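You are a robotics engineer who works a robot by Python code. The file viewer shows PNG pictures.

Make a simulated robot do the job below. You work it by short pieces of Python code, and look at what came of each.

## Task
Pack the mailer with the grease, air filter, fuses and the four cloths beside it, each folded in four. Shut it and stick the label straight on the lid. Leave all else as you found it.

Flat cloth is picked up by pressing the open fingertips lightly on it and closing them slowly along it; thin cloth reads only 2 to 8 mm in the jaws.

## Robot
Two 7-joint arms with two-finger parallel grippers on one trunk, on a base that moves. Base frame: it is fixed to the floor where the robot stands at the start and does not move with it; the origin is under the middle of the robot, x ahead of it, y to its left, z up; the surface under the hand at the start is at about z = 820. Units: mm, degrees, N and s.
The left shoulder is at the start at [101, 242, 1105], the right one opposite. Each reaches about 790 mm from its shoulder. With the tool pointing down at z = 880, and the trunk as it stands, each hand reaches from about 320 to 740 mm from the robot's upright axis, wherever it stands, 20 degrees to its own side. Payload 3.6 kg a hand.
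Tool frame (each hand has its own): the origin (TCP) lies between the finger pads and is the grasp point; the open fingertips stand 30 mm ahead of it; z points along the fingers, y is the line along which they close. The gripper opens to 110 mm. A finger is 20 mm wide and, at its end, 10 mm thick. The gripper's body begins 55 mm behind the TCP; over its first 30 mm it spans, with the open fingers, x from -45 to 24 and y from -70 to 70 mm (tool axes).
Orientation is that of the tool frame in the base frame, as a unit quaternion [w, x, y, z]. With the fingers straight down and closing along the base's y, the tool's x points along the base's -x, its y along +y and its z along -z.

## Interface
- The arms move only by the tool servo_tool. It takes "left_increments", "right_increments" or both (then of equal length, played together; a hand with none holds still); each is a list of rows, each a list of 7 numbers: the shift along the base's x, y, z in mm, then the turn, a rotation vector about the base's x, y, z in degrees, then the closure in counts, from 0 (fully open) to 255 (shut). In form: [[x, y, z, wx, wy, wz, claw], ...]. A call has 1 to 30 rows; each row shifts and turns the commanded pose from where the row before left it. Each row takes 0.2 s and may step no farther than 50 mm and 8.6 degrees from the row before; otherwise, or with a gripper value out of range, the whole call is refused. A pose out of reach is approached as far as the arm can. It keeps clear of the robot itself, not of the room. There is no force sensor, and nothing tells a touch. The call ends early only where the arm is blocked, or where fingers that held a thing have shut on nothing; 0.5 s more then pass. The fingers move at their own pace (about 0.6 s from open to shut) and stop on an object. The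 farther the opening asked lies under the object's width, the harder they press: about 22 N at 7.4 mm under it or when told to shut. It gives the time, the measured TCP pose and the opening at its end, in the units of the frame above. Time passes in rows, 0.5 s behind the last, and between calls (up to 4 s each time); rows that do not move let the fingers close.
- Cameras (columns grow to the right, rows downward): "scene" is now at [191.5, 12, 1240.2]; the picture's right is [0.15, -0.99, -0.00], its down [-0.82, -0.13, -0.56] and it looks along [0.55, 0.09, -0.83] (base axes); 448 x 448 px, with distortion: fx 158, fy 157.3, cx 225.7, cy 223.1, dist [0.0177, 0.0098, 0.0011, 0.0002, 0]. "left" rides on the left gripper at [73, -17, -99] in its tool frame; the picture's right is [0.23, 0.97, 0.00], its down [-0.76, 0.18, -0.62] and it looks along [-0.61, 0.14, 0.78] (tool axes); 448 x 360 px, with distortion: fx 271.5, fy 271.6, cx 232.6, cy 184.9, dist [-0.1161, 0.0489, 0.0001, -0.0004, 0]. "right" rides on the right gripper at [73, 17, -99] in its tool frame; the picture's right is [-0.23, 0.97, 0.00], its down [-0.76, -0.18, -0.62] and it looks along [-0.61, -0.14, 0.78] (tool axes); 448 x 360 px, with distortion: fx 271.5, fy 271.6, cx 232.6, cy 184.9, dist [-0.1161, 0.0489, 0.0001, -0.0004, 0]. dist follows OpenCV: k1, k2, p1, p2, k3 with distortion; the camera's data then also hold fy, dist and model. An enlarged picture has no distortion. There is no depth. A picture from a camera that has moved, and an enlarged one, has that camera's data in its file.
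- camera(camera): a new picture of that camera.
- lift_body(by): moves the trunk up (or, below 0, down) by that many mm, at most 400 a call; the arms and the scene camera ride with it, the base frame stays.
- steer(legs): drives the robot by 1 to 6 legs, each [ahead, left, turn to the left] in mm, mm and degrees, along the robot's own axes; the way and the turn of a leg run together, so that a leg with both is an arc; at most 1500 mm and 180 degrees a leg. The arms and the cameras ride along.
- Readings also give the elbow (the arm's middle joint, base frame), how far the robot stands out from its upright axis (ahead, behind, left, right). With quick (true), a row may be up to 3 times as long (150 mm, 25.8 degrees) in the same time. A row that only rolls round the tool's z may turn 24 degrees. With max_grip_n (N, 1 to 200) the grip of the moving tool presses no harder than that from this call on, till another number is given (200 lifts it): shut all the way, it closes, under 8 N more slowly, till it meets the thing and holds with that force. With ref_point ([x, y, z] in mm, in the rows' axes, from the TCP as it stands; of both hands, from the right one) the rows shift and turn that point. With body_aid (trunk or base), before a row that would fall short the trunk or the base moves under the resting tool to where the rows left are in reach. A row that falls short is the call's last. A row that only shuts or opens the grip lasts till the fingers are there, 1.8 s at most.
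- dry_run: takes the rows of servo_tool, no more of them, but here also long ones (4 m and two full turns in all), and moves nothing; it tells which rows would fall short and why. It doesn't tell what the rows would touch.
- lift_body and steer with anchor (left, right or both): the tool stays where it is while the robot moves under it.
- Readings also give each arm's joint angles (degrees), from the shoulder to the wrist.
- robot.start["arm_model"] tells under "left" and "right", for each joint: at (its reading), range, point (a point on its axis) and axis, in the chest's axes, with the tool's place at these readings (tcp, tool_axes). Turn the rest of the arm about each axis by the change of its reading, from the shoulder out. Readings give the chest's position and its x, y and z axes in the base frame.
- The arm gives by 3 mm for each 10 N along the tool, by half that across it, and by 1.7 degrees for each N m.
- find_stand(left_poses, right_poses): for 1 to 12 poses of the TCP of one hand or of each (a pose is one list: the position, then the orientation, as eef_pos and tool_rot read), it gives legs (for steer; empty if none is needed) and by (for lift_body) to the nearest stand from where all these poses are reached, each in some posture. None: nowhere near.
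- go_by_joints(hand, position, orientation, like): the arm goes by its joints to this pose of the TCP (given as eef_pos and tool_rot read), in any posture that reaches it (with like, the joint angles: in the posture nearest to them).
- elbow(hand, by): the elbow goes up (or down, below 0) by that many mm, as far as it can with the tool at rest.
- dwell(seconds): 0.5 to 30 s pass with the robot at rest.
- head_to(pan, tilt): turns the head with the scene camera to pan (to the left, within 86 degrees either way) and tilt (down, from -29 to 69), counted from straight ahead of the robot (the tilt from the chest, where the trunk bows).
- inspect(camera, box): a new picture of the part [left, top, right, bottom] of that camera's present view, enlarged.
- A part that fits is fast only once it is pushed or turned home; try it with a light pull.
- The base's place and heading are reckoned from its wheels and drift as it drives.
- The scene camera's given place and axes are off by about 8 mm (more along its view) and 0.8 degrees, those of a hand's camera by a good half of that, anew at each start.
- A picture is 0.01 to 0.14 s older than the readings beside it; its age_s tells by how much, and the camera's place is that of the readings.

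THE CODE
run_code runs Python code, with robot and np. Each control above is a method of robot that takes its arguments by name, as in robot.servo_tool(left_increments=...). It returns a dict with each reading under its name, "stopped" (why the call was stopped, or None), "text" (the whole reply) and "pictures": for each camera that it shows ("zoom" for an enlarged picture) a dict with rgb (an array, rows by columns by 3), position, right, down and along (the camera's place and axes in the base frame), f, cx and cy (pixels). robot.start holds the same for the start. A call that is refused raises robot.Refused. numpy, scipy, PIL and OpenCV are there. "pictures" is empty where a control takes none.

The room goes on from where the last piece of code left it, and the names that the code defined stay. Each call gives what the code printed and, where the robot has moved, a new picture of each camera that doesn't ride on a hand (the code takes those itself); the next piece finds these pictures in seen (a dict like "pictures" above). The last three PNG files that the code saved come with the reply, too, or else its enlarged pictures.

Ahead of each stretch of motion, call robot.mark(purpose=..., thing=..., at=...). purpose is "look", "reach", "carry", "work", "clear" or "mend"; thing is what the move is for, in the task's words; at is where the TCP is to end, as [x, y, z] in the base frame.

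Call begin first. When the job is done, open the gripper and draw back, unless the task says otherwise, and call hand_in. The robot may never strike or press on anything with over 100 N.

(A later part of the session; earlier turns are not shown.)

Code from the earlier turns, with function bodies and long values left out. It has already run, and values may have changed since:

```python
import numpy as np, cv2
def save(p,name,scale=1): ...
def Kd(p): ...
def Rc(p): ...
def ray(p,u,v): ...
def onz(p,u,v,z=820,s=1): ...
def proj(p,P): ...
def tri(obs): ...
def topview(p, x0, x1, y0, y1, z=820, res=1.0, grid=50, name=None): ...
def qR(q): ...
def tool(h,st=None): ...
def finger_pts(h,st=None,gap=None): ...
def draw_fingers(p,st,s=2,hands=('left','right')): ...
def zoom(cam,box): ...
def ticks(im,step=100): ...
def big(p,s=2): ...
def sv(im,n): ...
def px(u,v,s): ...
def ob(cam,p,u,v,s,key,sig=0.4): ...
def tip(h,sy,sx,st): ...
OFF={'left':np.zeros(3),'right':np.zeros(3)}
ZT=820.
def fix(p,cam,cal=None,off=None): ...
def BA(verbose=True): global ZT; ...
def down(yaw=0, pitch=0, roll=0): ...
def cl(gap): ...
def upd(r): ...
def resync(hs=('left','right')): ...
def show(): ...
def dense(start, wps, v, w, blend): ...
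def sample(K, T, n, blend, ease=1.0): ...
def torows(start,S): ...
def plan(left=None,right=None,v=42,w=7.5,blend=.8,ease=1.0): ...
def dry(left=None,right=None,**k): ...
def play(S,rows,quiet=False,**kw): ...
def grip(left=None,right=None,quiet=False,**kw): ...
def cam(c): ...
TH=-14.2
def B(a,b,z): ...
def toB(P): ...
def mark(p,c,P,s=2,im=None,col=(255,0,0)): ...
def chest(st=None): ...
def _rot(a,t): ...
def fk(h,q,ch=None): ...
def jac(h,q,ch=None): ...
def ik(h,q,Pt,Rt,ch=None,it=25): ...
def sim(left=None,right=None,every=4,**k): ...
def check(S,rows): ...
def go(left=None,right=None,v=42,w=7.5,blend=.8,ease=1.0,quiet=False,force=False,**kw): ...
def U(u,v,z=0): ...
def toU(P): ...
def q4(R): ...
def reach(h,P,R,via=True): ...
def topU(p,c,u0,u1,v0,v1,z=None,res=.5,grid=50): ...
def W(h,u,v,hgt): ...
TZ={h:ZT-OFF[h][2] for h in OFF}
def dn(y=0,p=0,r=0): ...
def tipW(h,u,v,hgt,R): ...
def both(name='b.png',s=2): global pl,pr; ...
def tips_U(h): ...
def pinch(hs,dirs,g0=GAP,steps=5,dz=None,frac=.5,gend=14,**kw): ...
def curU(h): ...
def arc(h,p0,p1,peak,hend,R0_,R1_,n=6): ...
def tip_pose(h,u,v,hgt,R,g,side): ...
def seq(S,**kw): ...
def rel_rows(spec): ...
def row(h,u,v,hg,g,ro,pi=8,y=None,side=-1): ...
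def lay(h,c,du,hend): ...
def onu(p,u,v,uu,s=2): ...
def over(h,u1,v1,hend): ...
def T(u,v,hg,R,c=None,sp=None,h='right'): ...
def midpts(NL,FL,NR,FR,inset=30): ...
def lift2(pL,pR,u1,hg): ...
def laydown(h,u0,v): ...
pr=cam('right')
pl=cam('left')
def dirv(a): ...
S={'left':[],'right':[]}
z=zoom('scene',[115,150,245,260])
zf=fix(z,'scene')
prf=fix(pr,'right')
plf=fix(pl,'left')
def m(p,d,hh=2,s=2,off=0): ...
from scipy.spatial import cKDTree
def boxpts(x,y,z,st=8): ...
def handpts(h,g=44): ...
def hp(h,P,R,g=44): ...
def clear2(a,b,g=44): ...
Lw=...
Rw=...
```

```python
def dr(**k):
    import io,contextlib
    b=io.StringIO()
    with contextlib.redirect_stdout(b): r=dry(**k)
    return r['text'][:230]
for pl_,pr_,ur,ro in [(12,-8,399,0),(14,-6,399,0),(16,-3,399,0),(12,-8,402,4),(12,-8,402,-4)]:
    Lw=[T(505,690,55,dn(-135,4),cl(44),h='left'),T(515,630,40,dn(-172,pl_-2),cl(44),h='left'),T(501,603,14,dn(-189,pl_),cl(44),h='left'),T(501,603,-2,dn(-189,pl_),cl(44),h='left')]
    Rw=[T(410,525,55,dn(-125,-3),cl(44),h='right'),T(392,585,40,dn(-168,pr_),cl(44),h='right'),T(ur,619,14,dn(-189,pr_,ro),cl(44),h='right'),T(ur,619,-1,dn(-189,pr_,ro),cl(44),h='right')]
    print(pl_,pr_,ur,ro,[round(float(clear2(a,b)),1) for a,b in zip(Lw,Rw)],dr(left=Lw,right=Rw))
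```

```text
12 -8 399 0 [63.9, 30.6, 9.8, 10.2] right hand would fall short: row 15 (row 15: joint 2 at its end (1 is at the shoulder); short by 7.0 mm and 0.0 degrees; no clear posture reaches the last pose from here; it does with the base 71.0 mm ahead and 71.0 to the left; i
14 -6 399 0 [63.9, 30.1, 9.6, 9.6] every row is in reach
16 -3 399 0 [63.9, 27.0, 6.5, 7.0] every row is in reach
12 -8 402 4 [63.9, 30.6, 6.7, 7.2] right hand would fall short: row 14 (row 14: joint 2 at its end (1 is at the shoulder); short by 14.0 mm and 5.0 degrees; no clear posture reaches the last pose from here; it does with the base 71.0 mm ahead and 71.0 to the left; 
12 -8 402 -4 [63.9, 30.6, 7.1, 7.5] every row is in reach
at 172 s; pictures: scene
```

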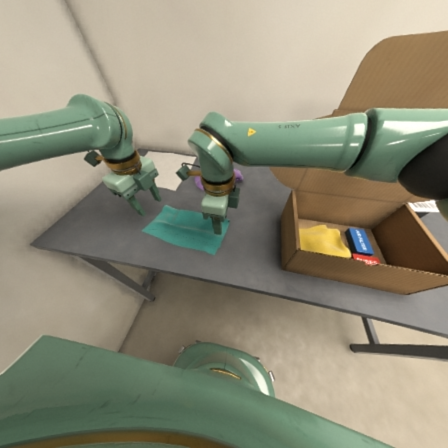

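```python
RLp=dn(-189,14); RRp=dn(-189,-6)
Lw=[T(505,690,55,dn(-135,4),cl(44),h='left'),T(516,630,40,dn(-172,12),cl(44),h='left'),T(501,603,16,RLp,cl(44),h='left')]
Rw=[T(410,525,55,dn(-125,-3),cl(44),h='right'),T(392,585,40,dn(-168,-6),cl(44),h='right'),T(398,619,16,RRp,cl(44),h='right')]
robot.mark(purpose='reach',thing='teal cloth',at=[float(x) for x in Lw[-1][0]])
r=go(left=Lw,right=Rw,v=30)
z=zoom('scene',[115,130,255,260]); sv(big(z,2),'z.png'); both('b.png')
```

```text
t=175.3 stopped=None
 left: [641.  459.4 862.8] err [-0.4  0.2  1.7] rot err [-0.2 -0.  -0. ] gap 43.5 elbow [544.0, 695.9, 1031.0] q [86.4, 33.1, -75.2, 88.1, 134.2, -132.1, -86.1]
 right: [531.1 500.4 870.7] err [-1.6 -1.7  0.9] rot err [-0.2 -0.   0.1] gap 45.3 elbow [428.0, 231.2, 1063.0] q [94.6, -23.6, -90.1, 69.9, -141.0, 112.0, 65.5]
 base [89.6, 414.8, -14.3] chest [170.4, 391.7, 1107.6] out [650.0, 270.0, 460.0, 310.0]
at 175 s; pictures: scene, z.png, b.png
```

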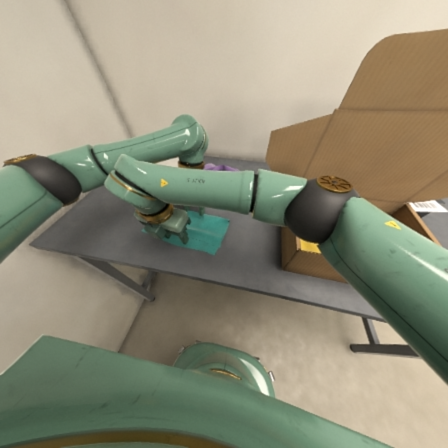

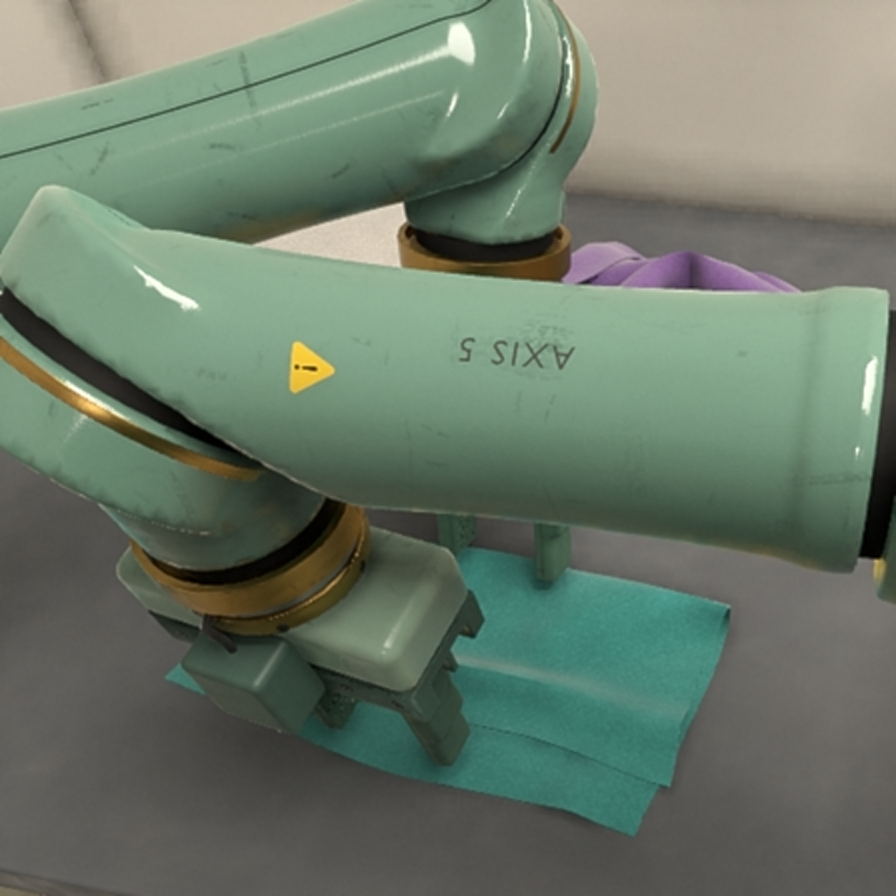

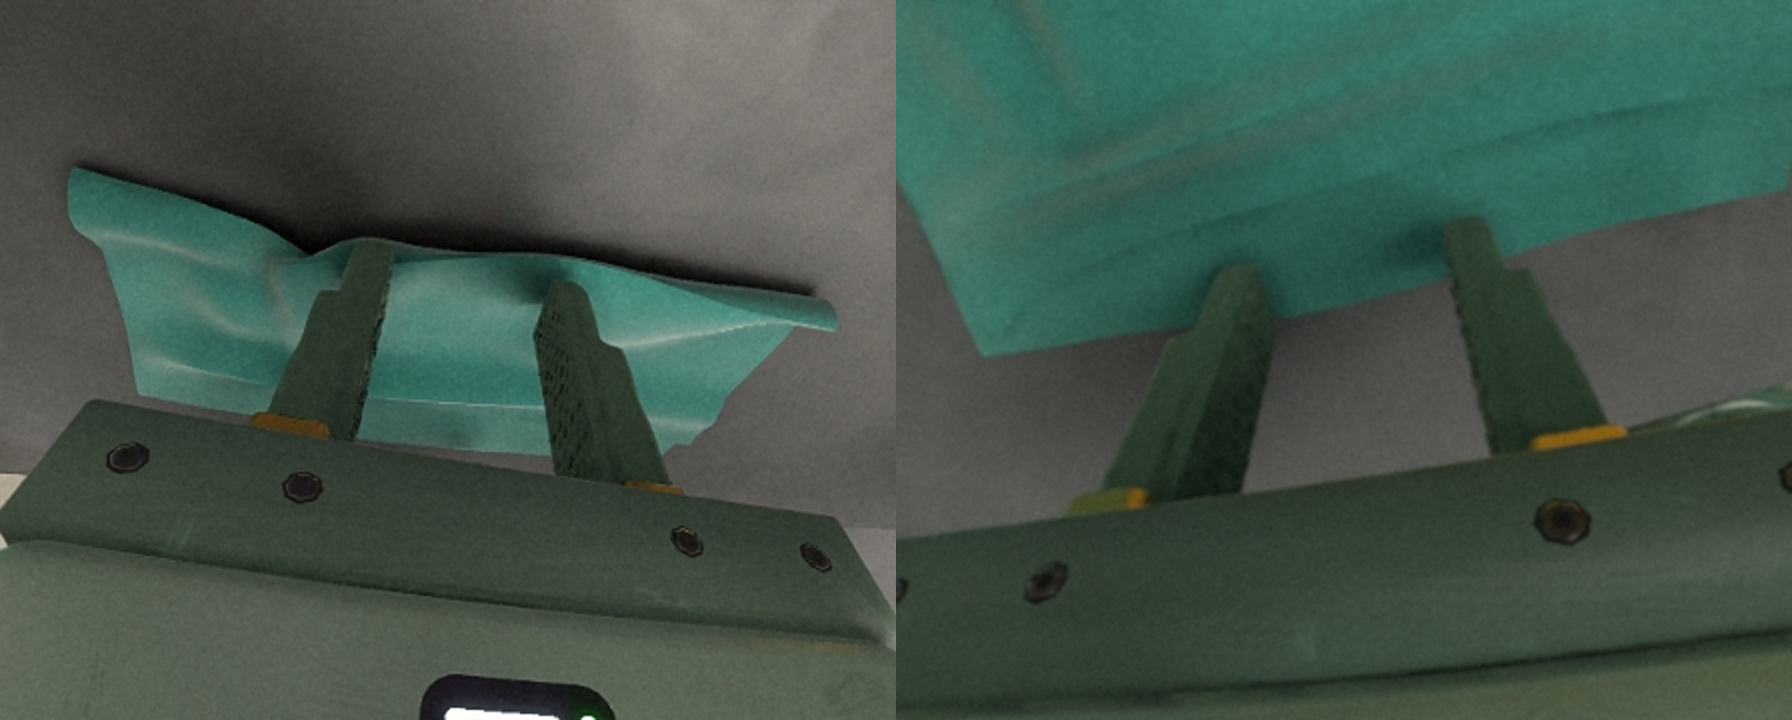

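```python
robot.mark(purpose='work',thing='teal cloth',at=[float(x) for x in T(502,603,0,RLp,h='left')[0]])
r=go(left=[T(503,603,0,RLp,cl(44),h='left')],right=[T(399,619,-0.5,RRp,cl(44),h='right')],v=12)
both('b.png')
```

```text
t=176.5 stopped=None
 left: [642.9 458.9 846.7] err [-0.4  0.1  1.6] rot err [-0.2 -0.   0.1] gap 43.5 elbow [542.0, 692.9, 1020.0] q [84.0, 32.4, -74.3, 86.7, 131.1, -131.0, -88.0]
 right: [532.5 500.5 855.3] err [-1.1 -1.3  2. ] rot err [ 0.1 -0.1 -0.4] gap 42.4 elbow [427.1, 232.1, 1052.7] q [92.6, -23.7, -91.2, 68.9, -141.7, 110.3, 66.1]
 base [89.6, 414.8, -14.3] chest [170.1, 391.5, 1107.7] out [650.0, 270.0, 460.0, 310.0]
at 177 s; pictures: scene, b.png
```

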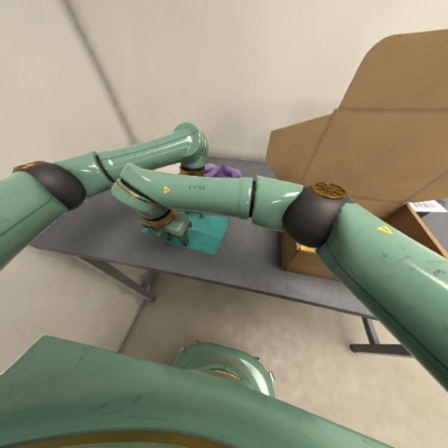

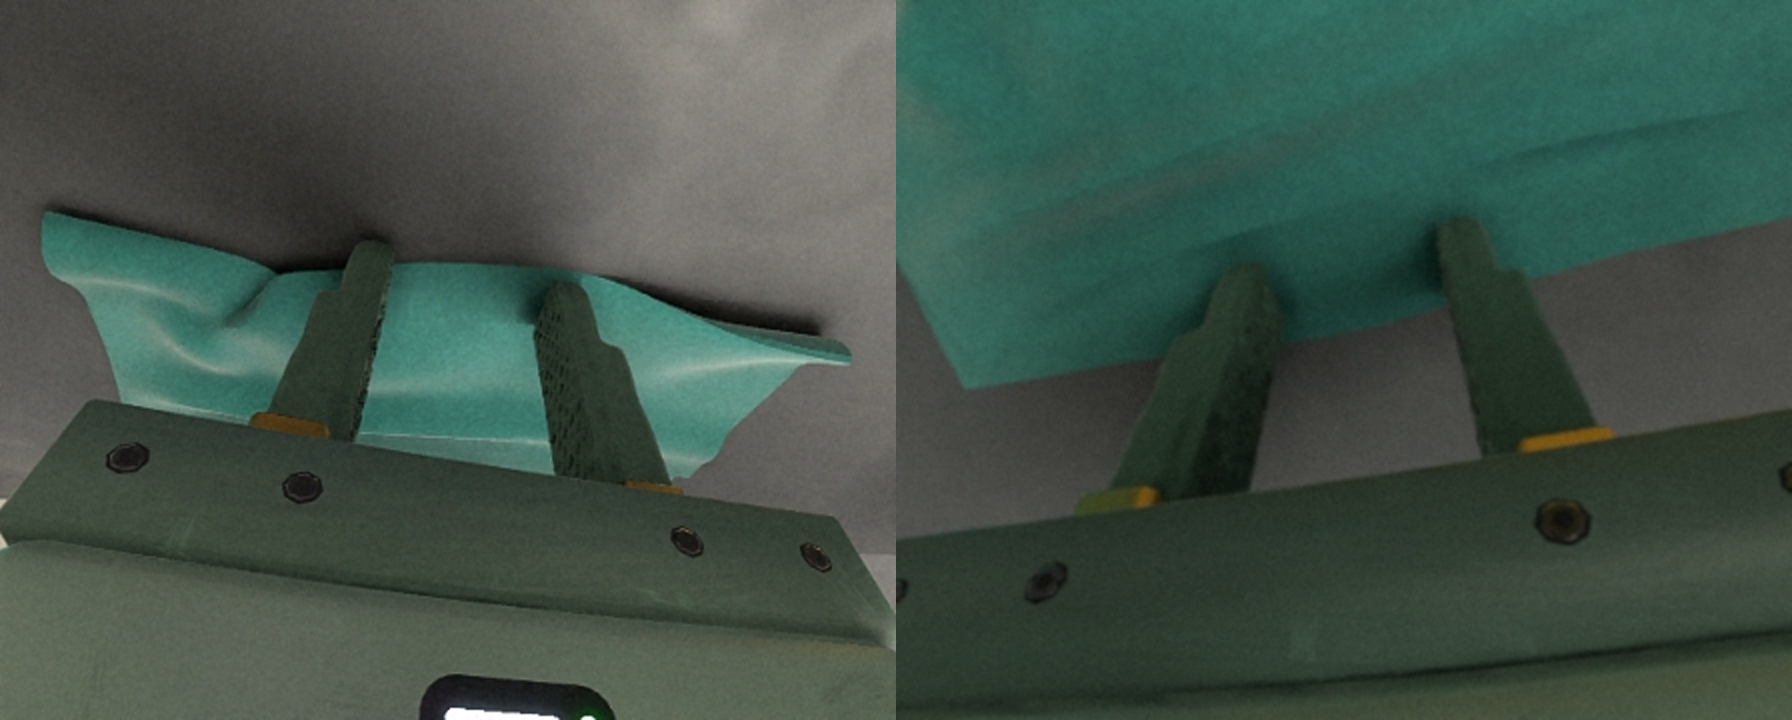

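```python
RLp=dn(-189,16.5)
a=T(495,604,-1.5,RLp,cl(44),h='left'); b=T(398,619,-1.2,RRp,cl(44),h='right')
print(clear2(a,b))
r=go(left=[T(500,603.5,6,dn(-189,15.5),cl(44),h='left'),T(495,604,5,RLp,cl(44),h='left'),a],right=[b],v=8,blend=.4)
both('b0.png')
r=pinch(['left','right'],{'left':dirv(0),'right':dirv(0)},frac=0)
both('b.png')
```

```text
10.425877876216175
t=178.0 stopped=None
 left: [637.  460.6 847. ] err [ 0.  -0.6  3.7] rot err [ 0.   0.1 -0. ] gap 43.6 elbow [544.0, 691.2, 1022.9] q [85.1, 32.1, -76.2, 85.7, 134.6, -132.3, -86.9]
 right: [531.7 500.4 855.4] err [-1.  -1.7  2.8] rot err [ 0.2  0.2 -0.2] gap 42.3 elbow [427.1, 232.1, 1052.7] q [92.6, -23.6, -91.1, 68.9, -141.5, 110.3, 66.1]
 base [89.6, 414.8, -14.3] chest [169.7, 391.3, 1107.9] out [650.0, 270.0, 460.0, 310.0]
t=181.1 stopped=None
 left: [636.6 460.4 847. ] err [-0.4 -0.8  3.7] rot err [-0.2 -0.  -0.2] gap 4.3 elbow [543.1, 691.1, 1023.0] q [84.9, 32.2, -76.0, 86.0, 134.4, -132.1, -87.1]
 right: [531.7 500.8 855.5] err [-1.  -1.3  2.9] rot err [-0.   0.  -0.1] gap 2.1 elbow [427.1, 232.1, 1052.7] q [92.7, -23.7, -91.3, 69.0, -141.5, 110.2, 66.1]
 base [89.6, 414.8, -14.3] chest [169.9, 391.4, 1107.9] out [650.0, 270.0, 460.0, 310.0]
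at 181 s; pictures: scene, b0.png, b.png
```

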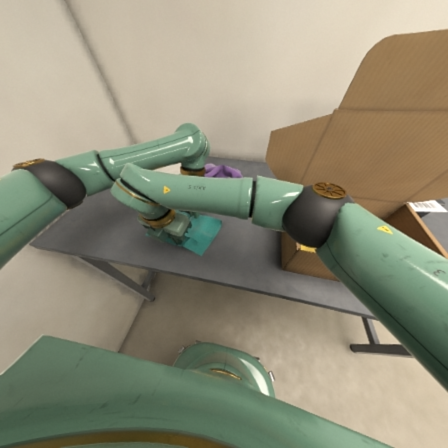

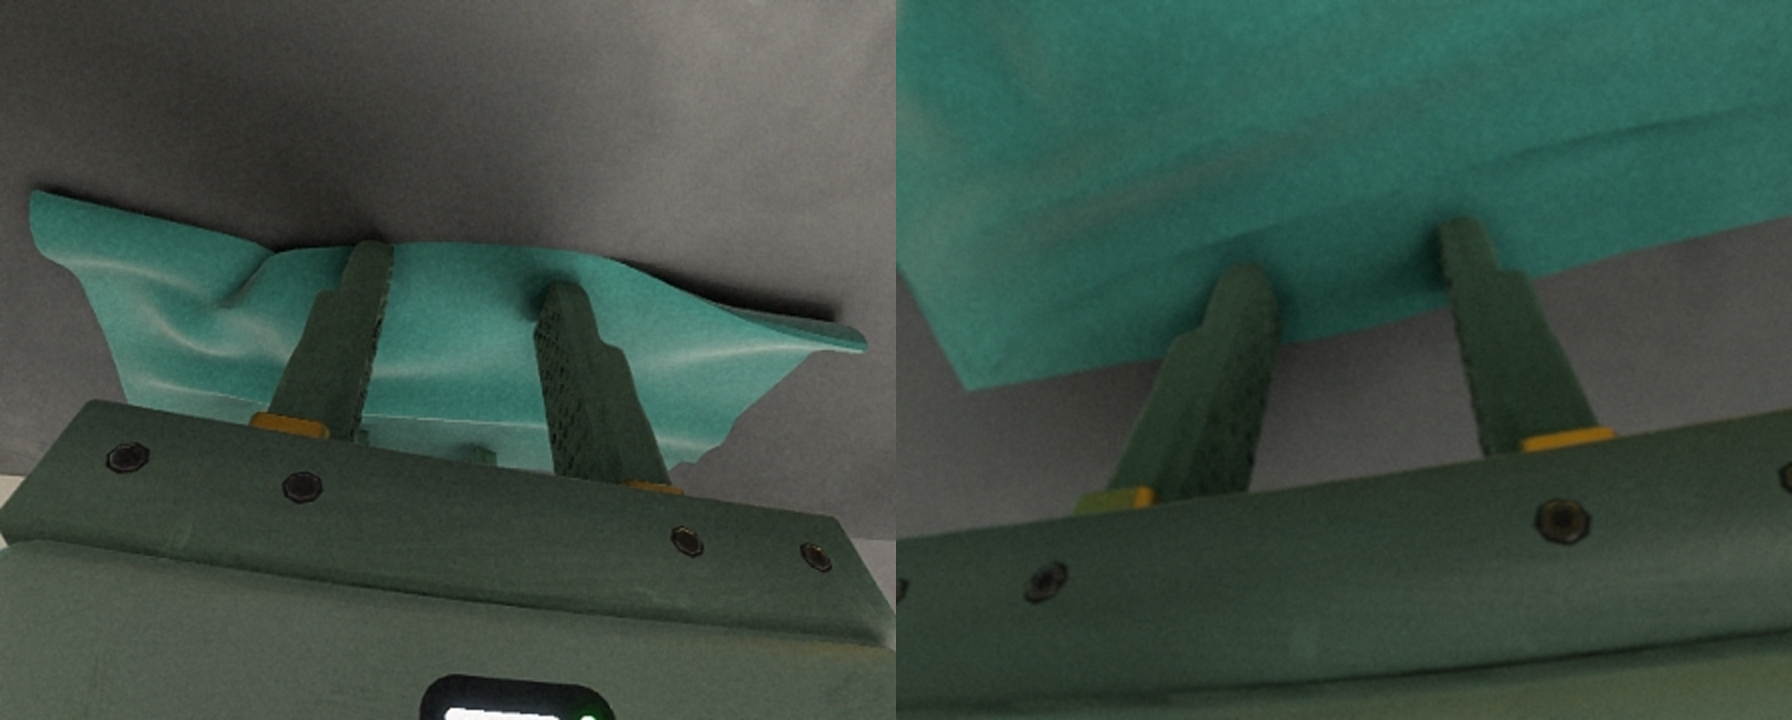

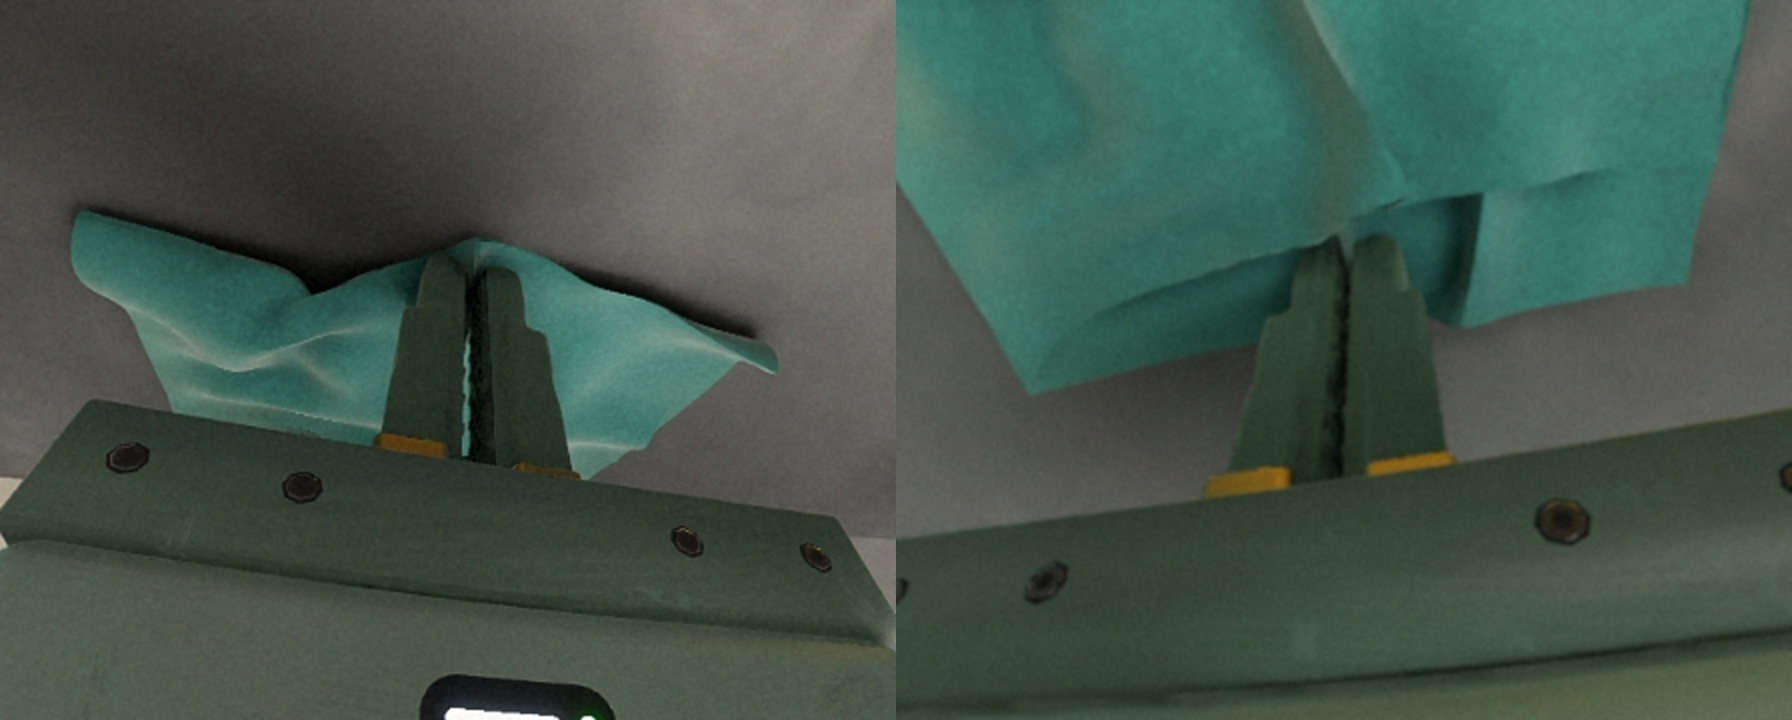

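```python
def pair(u,v,hg,phi,pL,pR,ro=0,d=98,c=(None,None)):
    e=np.array([np.cos(np.radians(phi)),np.sin(np.radians(phi))])*d/2
    return (T(u+e[0],v+e[1],hg,dn(phi-180,pL,ro),c[0],h='left'),T(u-e[0],v-e[1],hg,dn(phi-180,pR,ro),c[1],h='right'))
def pairs(lst,**k):
    P=[pair(*a,**k) for a in lst]; return [p[0] for p in P],[p[1] for p in P]
print(dn(-90,0,20).apply([0,0,1])@np.array([np.cos(np.radians(TH)),np.sin(np.radians(TH)),0]))
lst=[(447,608,45,-8,16,-6.5),(448,592,115,4,14,-8.5),(452,555,175,35,11,-11.5),(456,490,225,70,8,-14.5),(460,405,245,90,6,-16.5),(465,300,245,90,5,-17.5),(472,235,242,90,5,-17.5),(480,215,215,90,5,-17.5)]
L,Rr=pairs(lst)
print([round(float(clear2(a,b,4)),1) for a,b in zip(L,Rr)])
sim(left=L,right=Rr); print(dr(left=L,right=Rr))
```

```text
0.3420201433256687
[10.2, 10.9, 12.8, 12.8, 12.6, 12.3, 12.3, 12.3]
l 3 [635. 454. 965.] q [ 103.   35.  -82.   90.  151. -132.  -67.] elb [ 551.  704. 1108.] err 0.0
l 7 [ 624.  444. 1022.] q [ 114.   38.  -86.   94.  153. -123.  -41.] elb [ 542.  718. 1154.] err 0.0
l 11 [ 597.  412. 1065.] q [ 124.   35.  -91.   98.  153. -113.  -11.] elb [ 533.  706. 1202.] err 0.0
l 15 [ 554.  303. 1091.] q [ 133.   16.  -97.   90.  154. -104.   16.] elb [ 522.  608. 1256.] err 0.1
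l 19 [ 531.  150. 1072.] q [ 129.  -15.  -97.   55.  155. -108.   14.] elb [ 477.  448. 1230.] err 0.0
l 20 [ 532.  141. 1061.] q [ 128.  -17.  -98.   52.  154. -107.   13.] elb [ 475.  439. 1222.] err 0.0
r 3 [525. 466. 972.] q [ 108.  -15.  -84.   83. -134.  117.   51.] elb [ 438.  187. 1132.] err 0.1
r 7 [ 521.  402. 1029.] q [ 114.   -1.  -80.   97. -126.  114.   24.] elb [ 431.  108. 1167.] err 0.0
r 11 [ 527.  326. 1072.] q [ 116.   15.  -76.  102. -115.  110.  -12.] elb [ 404.   27. 1180.] err 0.0
r 15 [ 524.  196. 1098.] q [ 118.   36.  -76.  103. -104.  113.  -56.] elb [ 338.  -67. 1180.] err 0.1
r 19 [ 501.   41. 1078.] q [ 119.   58.  -82.  101. -105.  118.  -81.] elb [ 243. -134. 1159.] err 0.1
r 20 [ 502.   33. 1068.] q [ 118.   59.  -82.  101. -105.  117.  -82.] elb [ 239. -136. 1154.] err 0.0
every row is in reach
at 181 s; pictures: scene
```

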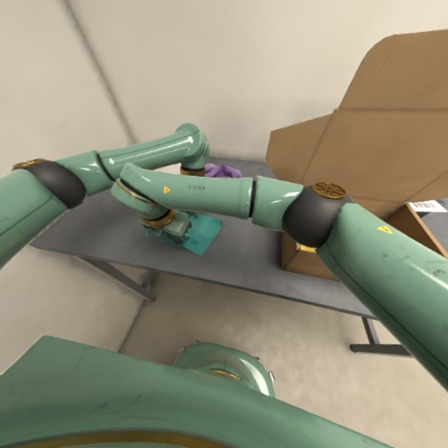

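```python
robot.mark(purpose='carry',thing='teal cloth',at=[float(x) for x in L[-1][0]])
r=go(left=L,right=Rr,v=32)
z=zoom('scene',[250,100,400,280]); sv(big(z,2),'z.png'); both('b.png')
```

```text
t=187.1 stopped=None
 left: [ 531.9  140.7 1062.8] err [ 0.1 -0.4  1.9] rot err [0.1 0.3 0. ] gap 1.9 elbow [481.9, 436.9, 1204.0] q [123.0, -17.0, -88.7, 51.8, 147.5, -114.3, 18.5]
 right: [ 500.2   32.4 1069.4] err [-1.5 -0.4  1.8] rot err [ 0.1 -0.3  0.3] gap 2.1 elbow [236.0, -136.9, 1156.0] q [118.2, 59.1, -82.8, 101.7, -104.5, 116.9, -82.2]
 base [89.6, 414.8, -14.3] chest [169.9, 391.2, 1108.4] out [550.0, 270.0, 310.0, 560.0]
at 187 s; pictures: scene, z.png, b.png
```

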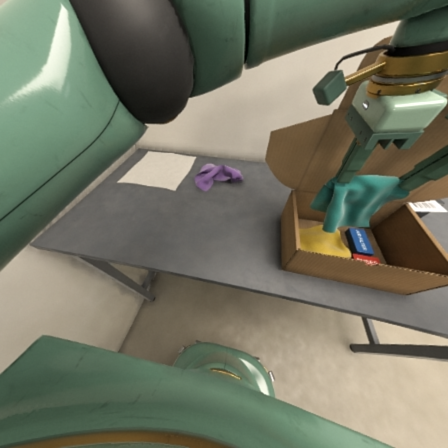

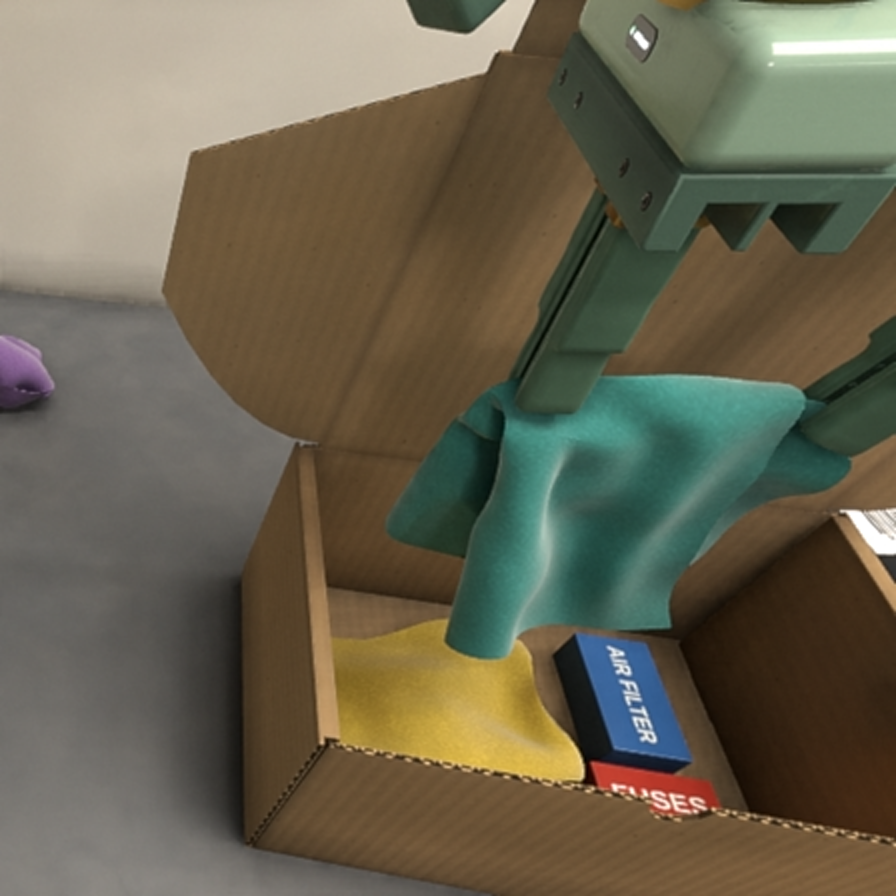

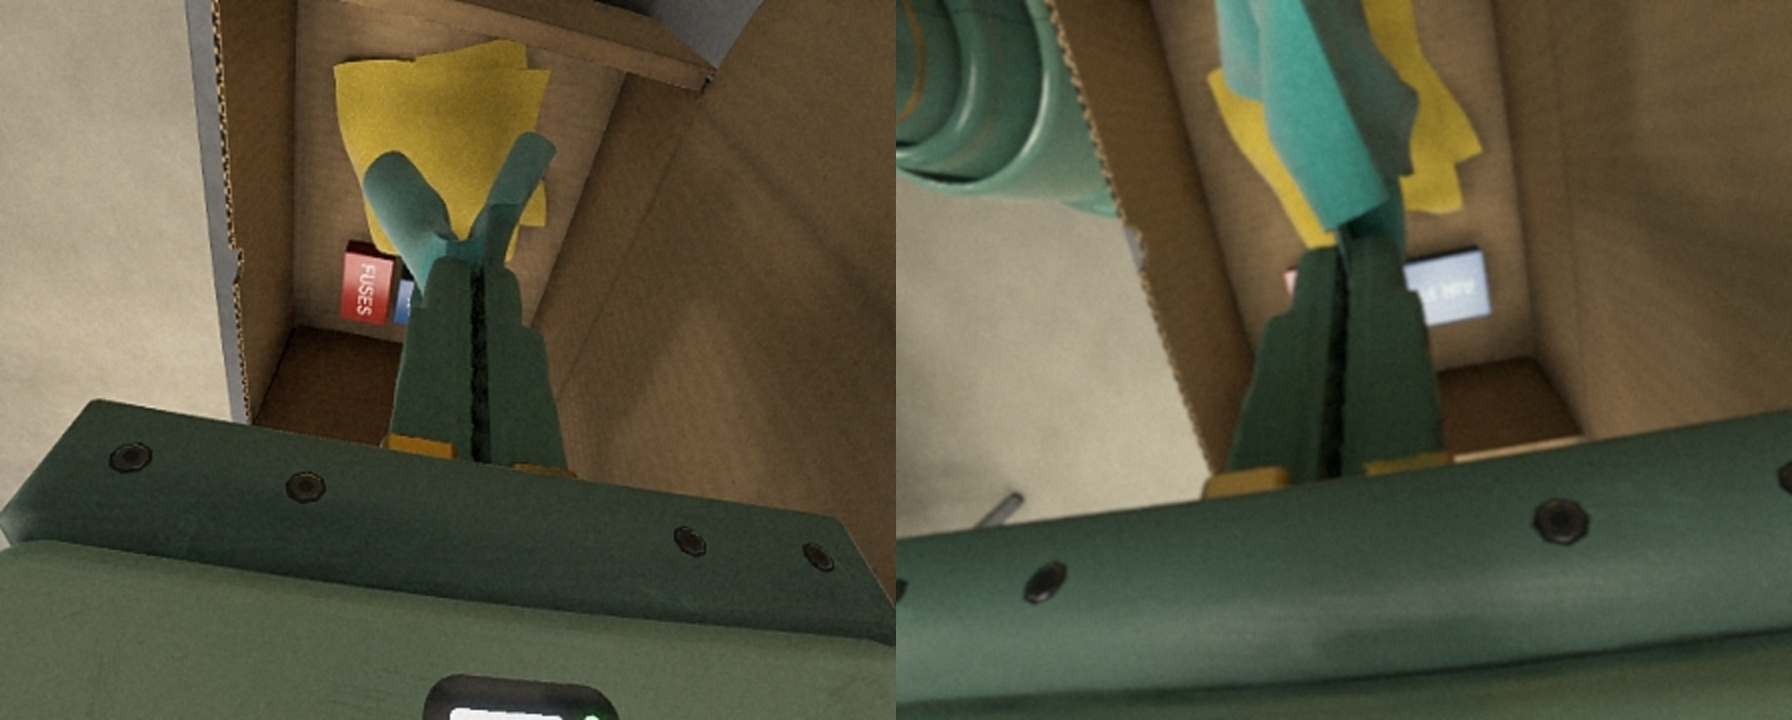

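```python
zf=fix(z,'scene'); prf=fix(pr,'right'); plf=fix(pl,'left')
def tu(*o):
    X,e=tri(list(o)); x=toU(X); x[2]-=ZT; return np.round(x,0),e
print('near crease corner',tu((zf,478,657,2),(plf,388,158,2)))
print('far crease corner',tu((zf,390,535,2),(plf,535,135,2)))
for hh in (100,110): print('near open corner',np.round(toU(onz(zf,668,628,ZT+hh,2))), 'mid',np.round(toU(onz(zf,560,625,ZT+hh,2))))
print(tips_U('left'),tips_U('right'))
z2=zoom('scene',[310,160,430,250]); sv(big(z2,2),'z.png')
z3=zoom('right',[130,0,300,150]); sv(big(z3,2),'z3.png')
```

```text
near crease corner (array([442., 243., 101.]), [5.6, 5.6])
far crease corner (array([502., 277., 114.]), [1.5, 1.5])
near open corner [481. 142. 919.] mid [472. 193. 919.]
near open corner [471. 151. 929.] mid [462. 201. 929.]
[[ 479.1  263.6 1036.3]
 [ 481.   263.6 1036.3]] [[ 477.7  165.3 1037.8]
 [ 479.8  165.3 1037.8]]
at 187 s; pictures: z.png, z3.png
```

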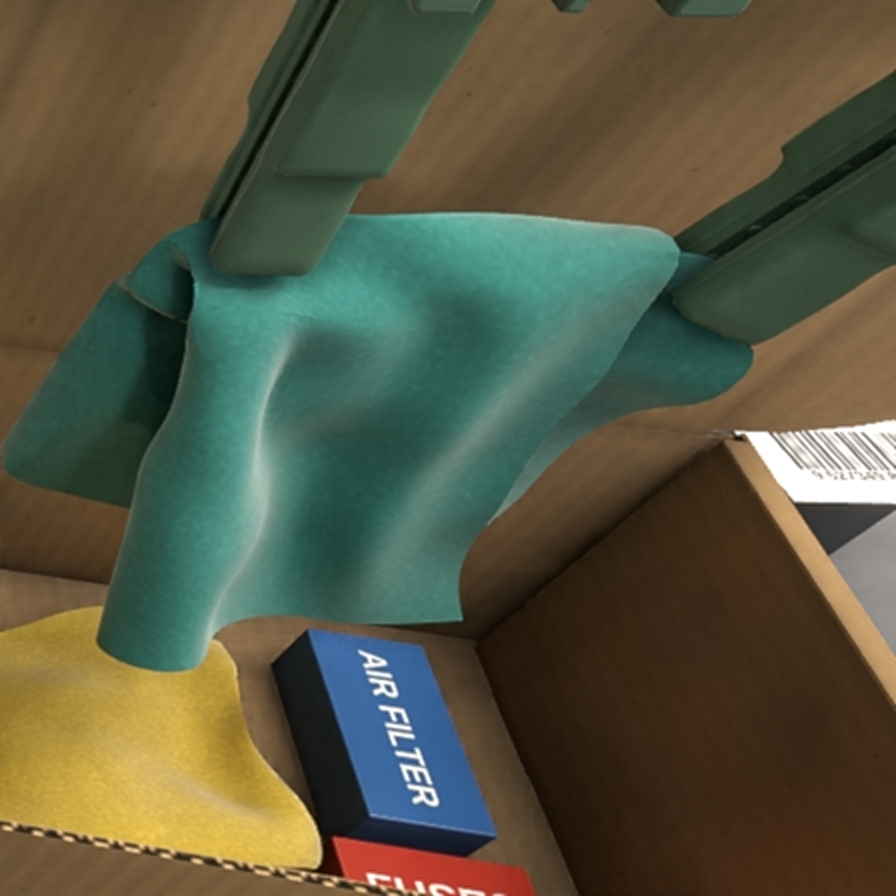

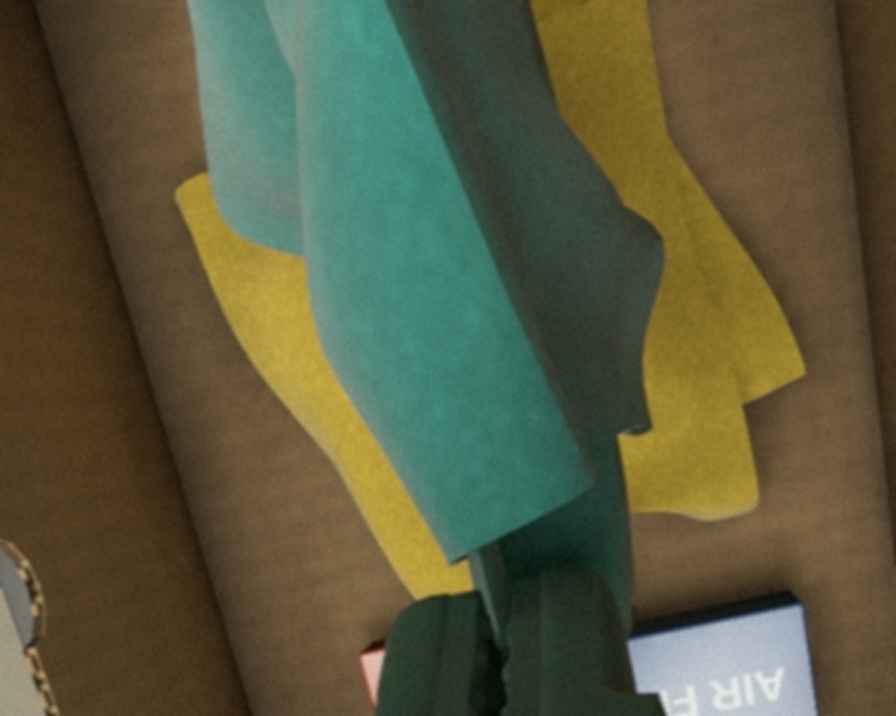

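```python
from scipy.spatial.transform import Rotation as Rot
eu=np.array([np.cos(np.radians(TH)),np.sin(np.radians(TH)),0]); ev=np.array([-eu[1],eu[0],0])
def toUa(P):
    P=np.atleast_2d(P); return np.c_[P@eu,P@ev,P[:,2]-ZT]
print(toU(U(400,200,900)), toUa(U(400,200,900)))
BOX=[((372,375),(39,319),(0,112)),((372,566),(309,319),(0,112)),((372,566),(39,49),(0,112)),((563,568),(39,319),(0,410)),((563,569),(319,415),(120,300)),((563,569),(-58,39),(120,300))]
def boxdist(X,B_=None):
    best=(1e9,None,None)
    for i,b in enumerate(B_ or BOX):
        lo=np.array([k[0] for k in b]);hi=np.array([k[1] for k in b])
        d=np.linalg.norm(np.maximum(0,np.maximum(lo-X,X-hi)),axis=1); j=d.argmin()
        if d[j]<best[0]: best=(round(float(d[j]),1),i,X[j].round(0).tolist())
    return best
def truepts(h,P,R,g):
    X=R.apply(handpts(h,g))+np.array(P); X[:,:2]+=OFF[h][:2]; X[:,2]+=ZT-TZ[h]; return toUa(X)
def pairb(u,v,hg,ro,pL=5,pR=-17.5,d=98,g=None,dh=(0,0)):
    Q=Rot.from_rotvec(-ev*np.radians(ro)); out=[]
    for h,s,pp,k in (('left',1,pL,0),('right',-1,pR,1)):
        R=Q*dn(-90,pp)
        if g is None: out.append(T(u,v+s*d/2,hg+dh[k],R,None,h=h))
        else: out.append([tip_pose(h,u-1,v+s*d/2,hg+dh[k],R,g,-1),R,cl(g)])
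    return out
print(pairb(480,215,100,28)[0][1].apply([0,0,1])@eu)
lay=[(432,216,175,0),(412,217,132,0),(412,217,114,0),(440,217,107,5),(490,217,62,19),(533,217,15,28)]
PP=[pairb(*a) for a in lay]; L=[p[0] for p in PP]; Rr=[p[1] for p in PP]
for a,b in zip(L,Rr): print(boxdist(truepts('left',a[0],a[1],2)),boxdist(truepts('right',b[0],b[1],2)))
a,b=pairb(533,217,15,28,g=16); print(boxdist(truepts('left',a[0],a[1],16)),boxdist(truepts('right',b[0],b[1],16)))
sim(left=L,right=Rr); print(dr(left=L,right=Rr))
```

```text
[400. 200. 900.] [[400.  200.   81.1]]
0.46768508175215046
(69.0, 3, [494.0, 283.0, 384.0]) (69.0, 3, [494.0, 95.0, 404.0])
(32.3, 0, [401.0, 276.0, 131.0]) (31.1, 0, [401.0, 158.0, 129.0])
(26.0, 0, [401.0, 276.0, 113.0]) (26.0, 0, [401.0, 158.0, 111.0])
(32.3, 1, [428.0, 277.0, 115.0]) (49.5, 0, [416.0, 145.0, 140.0])
(15.1, 1, [409.0, 297.0, 122.0]) (35.5, 0, [409.0, 125.0, 123.0])
(6.7, 1, [416.0, 303.0, 114.0]) (14.3, 3, [549.0, 120.0, 107.0])
(7.2, 1, [426.0, 302.0, 110.0]) (6.6, 3, [556.0, 158.0, 25.0])
l 3 [476. 157. 966.] q [115. -11. -94.  77. 133. -98.  28.] elb [ 511.  461. 1166.] err 0.0
l 7 [562. 135. 867.] q [ 106.  -13. -107.   75.   94.  -82.   28.] elb [ 512.  450. 1112.] err 0.0
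l 8 [570. 134. 857.] q [ 105.  -14. -108.   74.   91.  -81.   28.] elb [ 510.  448. 1105.] err 0.0
r 3 [446.  49. 972.] q [ 106.   70.  -83.  121. -105.  101.  -70.] elb [ 186. -155. 1113.] err 0.0
r 7 [533.  27. 874.] q [  89.   68.  -87.  118. -125.   63.  -58.] elb [ 192. -152. 1071.] err 0.0
r 8 [541.  25. 864.] q [  88.   67.  -87.  117. -127.   60.  -57.] elb [ 195. -151. 1066.] err 0.0
every row is in reach
at 187 s; pictures: scene
```

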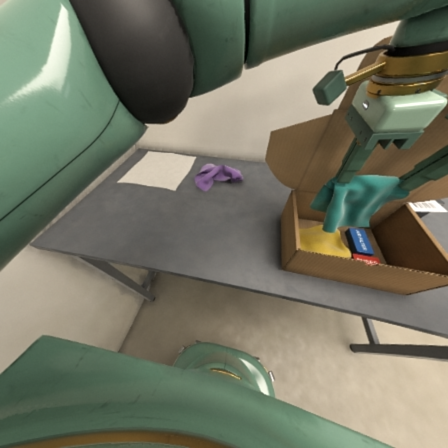

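```python
lay=[(432,215,175,0),(412,215,132,0),(412,215,114,0),(442,215,107,5),(490,215,62,19),(532,215,16,28)]
PP=[pairb(*a) for a in lay]; L=[p[0] for p in PP]; Rr=[p[1] for p in PP]
robot.mark(purpose='carry',thing='teal cloth',at=[float(x) for x in L[-1][0]])
r=go(left=L,right=Rr,v=20,blend=.6)
z=zoom('scene',[270,170,410,290]); sv(big(z,2),'z.png'); both('b.png')
```

```text
t=191.0 stopped=None
 left: [568.1 131.9 860.5] err [-0.5  0.1  2.1] rot err [-0.1  0.2 -0.1] gap 1.9 elbow [511.1, 449.0, 1103.9] q [104.7, -13.6, -106.6, 74.0, 90.3, -82.1, 28.4]
 right: [537.9  23.6 866.9] err [-1.2  0.3  1.6] rot err [ 0.1  0.1 -0. ] gap 2.1 elbow [190.9, -151.9, 1065.1] q [86.0, 68.1, -84.6, 117.5, -127.5, 61.6, -57.5]
 base [89.6, 414.8, -14.3] chest [169.7, 391.3, 1108.5] out [560.0, 270.0, 310.0, 590.0]
at 191 s; pictures: scene, z.png, b.png
```

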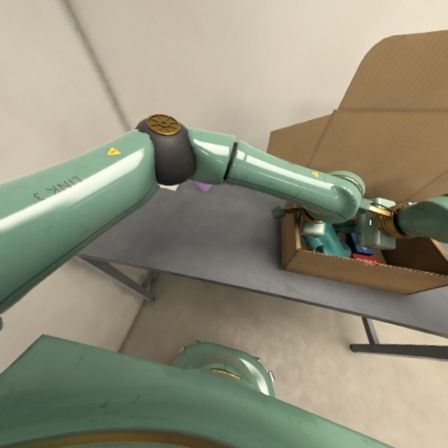

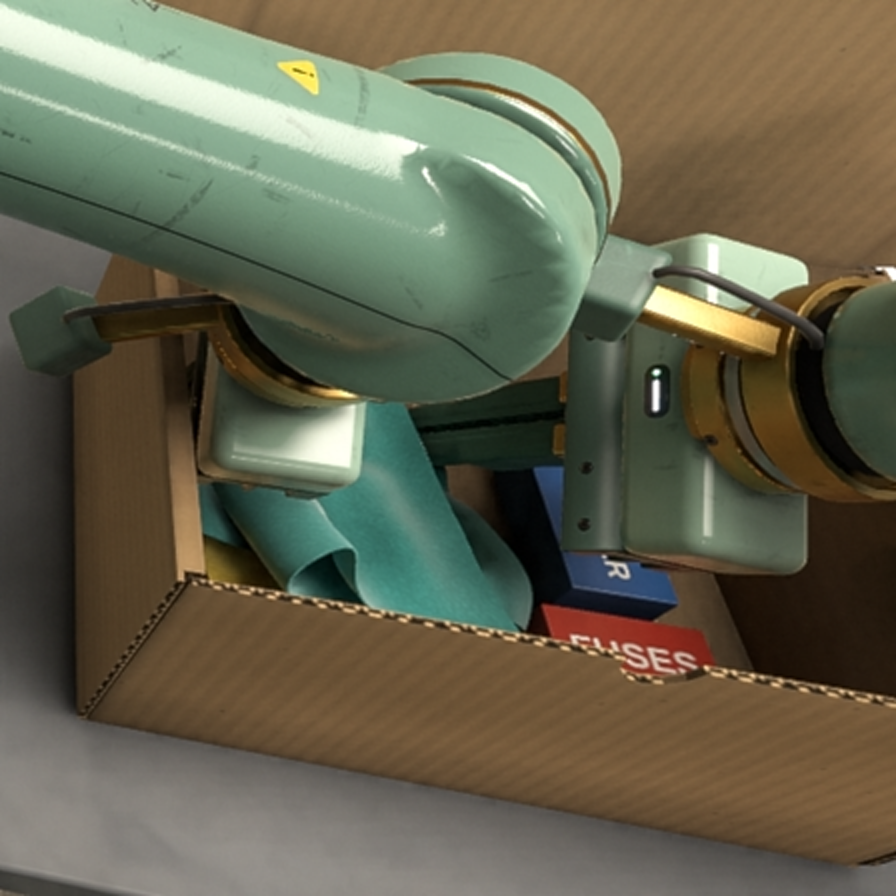

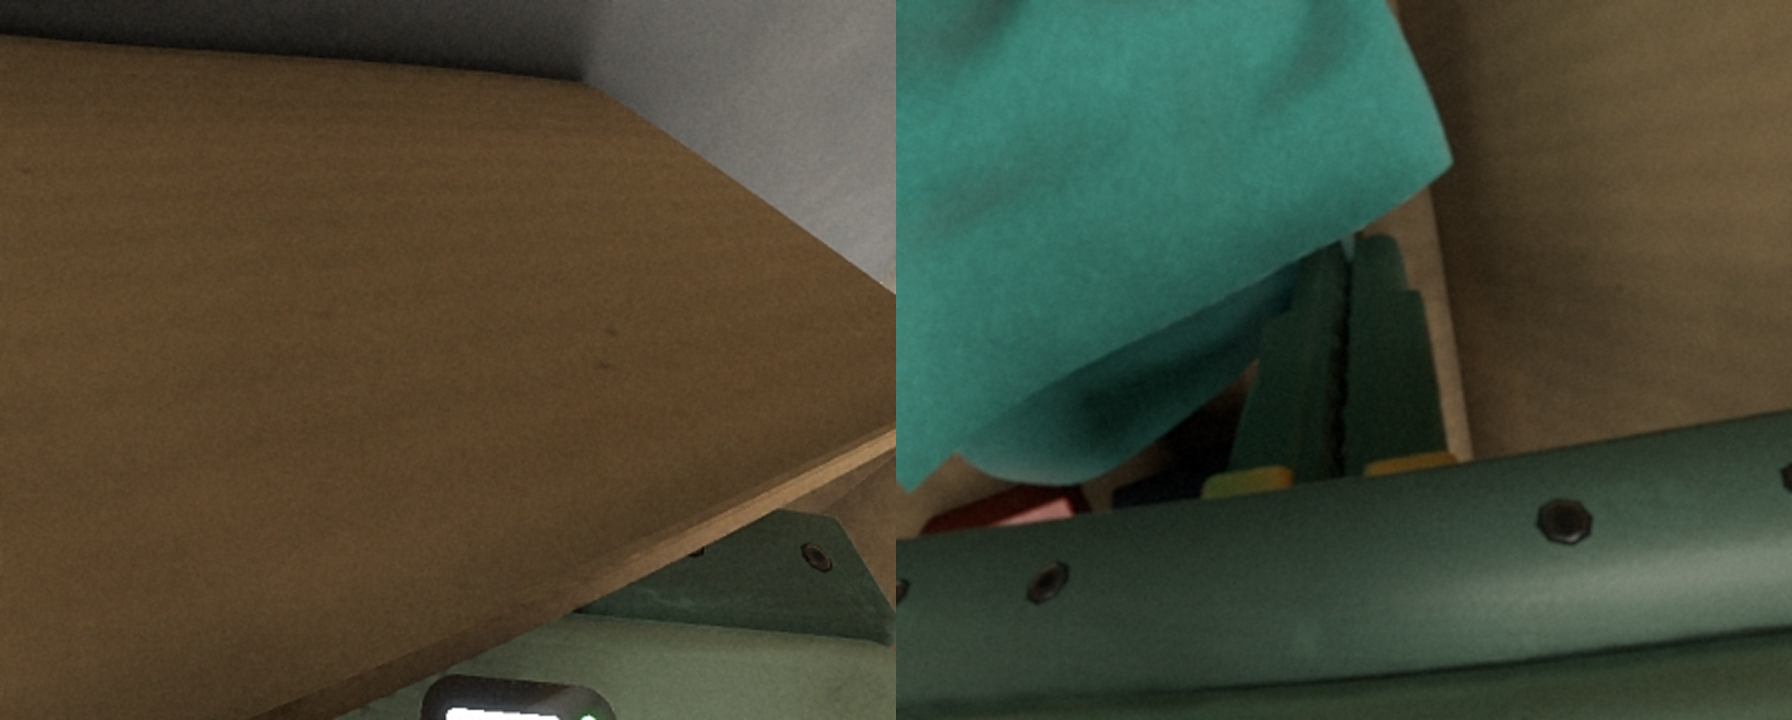

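```python
robot.mark(purpose='clear',thing='teal cloth',at=[float(x) for x in pairb(465,230,170,0)[0][0]])
S={'left':[],'right':[]}
for a in [(532,215,14,28,10),(532,215,14,28,16),(532,215,14,28,16),(529,215,22,28,16),(521,215,42,27,16),(508,215,72,22,16),(492,216,105,15,16),(477,220,140,7,16),(467,226,162,2,16),(465,230,170,0,16)]:
    l_,r_=pairb(*a[:4],g=a[4]); S['left'].append(l_); S['right'].append(r_)
r=seq(S)
z=zoom('scene',[270,180,400,290]); sv(big(z,2),'z.png'); both('b.png')
```

```text
t=193.5 stopped=None
 left: [ 527.6  157.3 1018. ] err [-0.1 -0.4  2.1] rot err [-0.3  0.1 -0.2] gap 15.9 elbow [507.2, 462.0, 1183.0] q [118.3, -11.1, -90.3, 64.7, 140.2, -107.1, 20.5]
 right: [ 496.6   49.  1024.4] err [-1.  -0.3  1.8] rot err [0.2 0.2 0.2] gap 16.1 elbow [235.1, -139.9, 1137.1] q [112.1, 60.2, -82.6, 107.6, -104.3, 109.2, -75.5]
 base [89.6, 414.8, -14.3] chest [169.9, 391.2, 1108.7] out [540.0, 270.0, 300.0, 570.0]
at 193 s; pictures: scene, z.png, b.png
```

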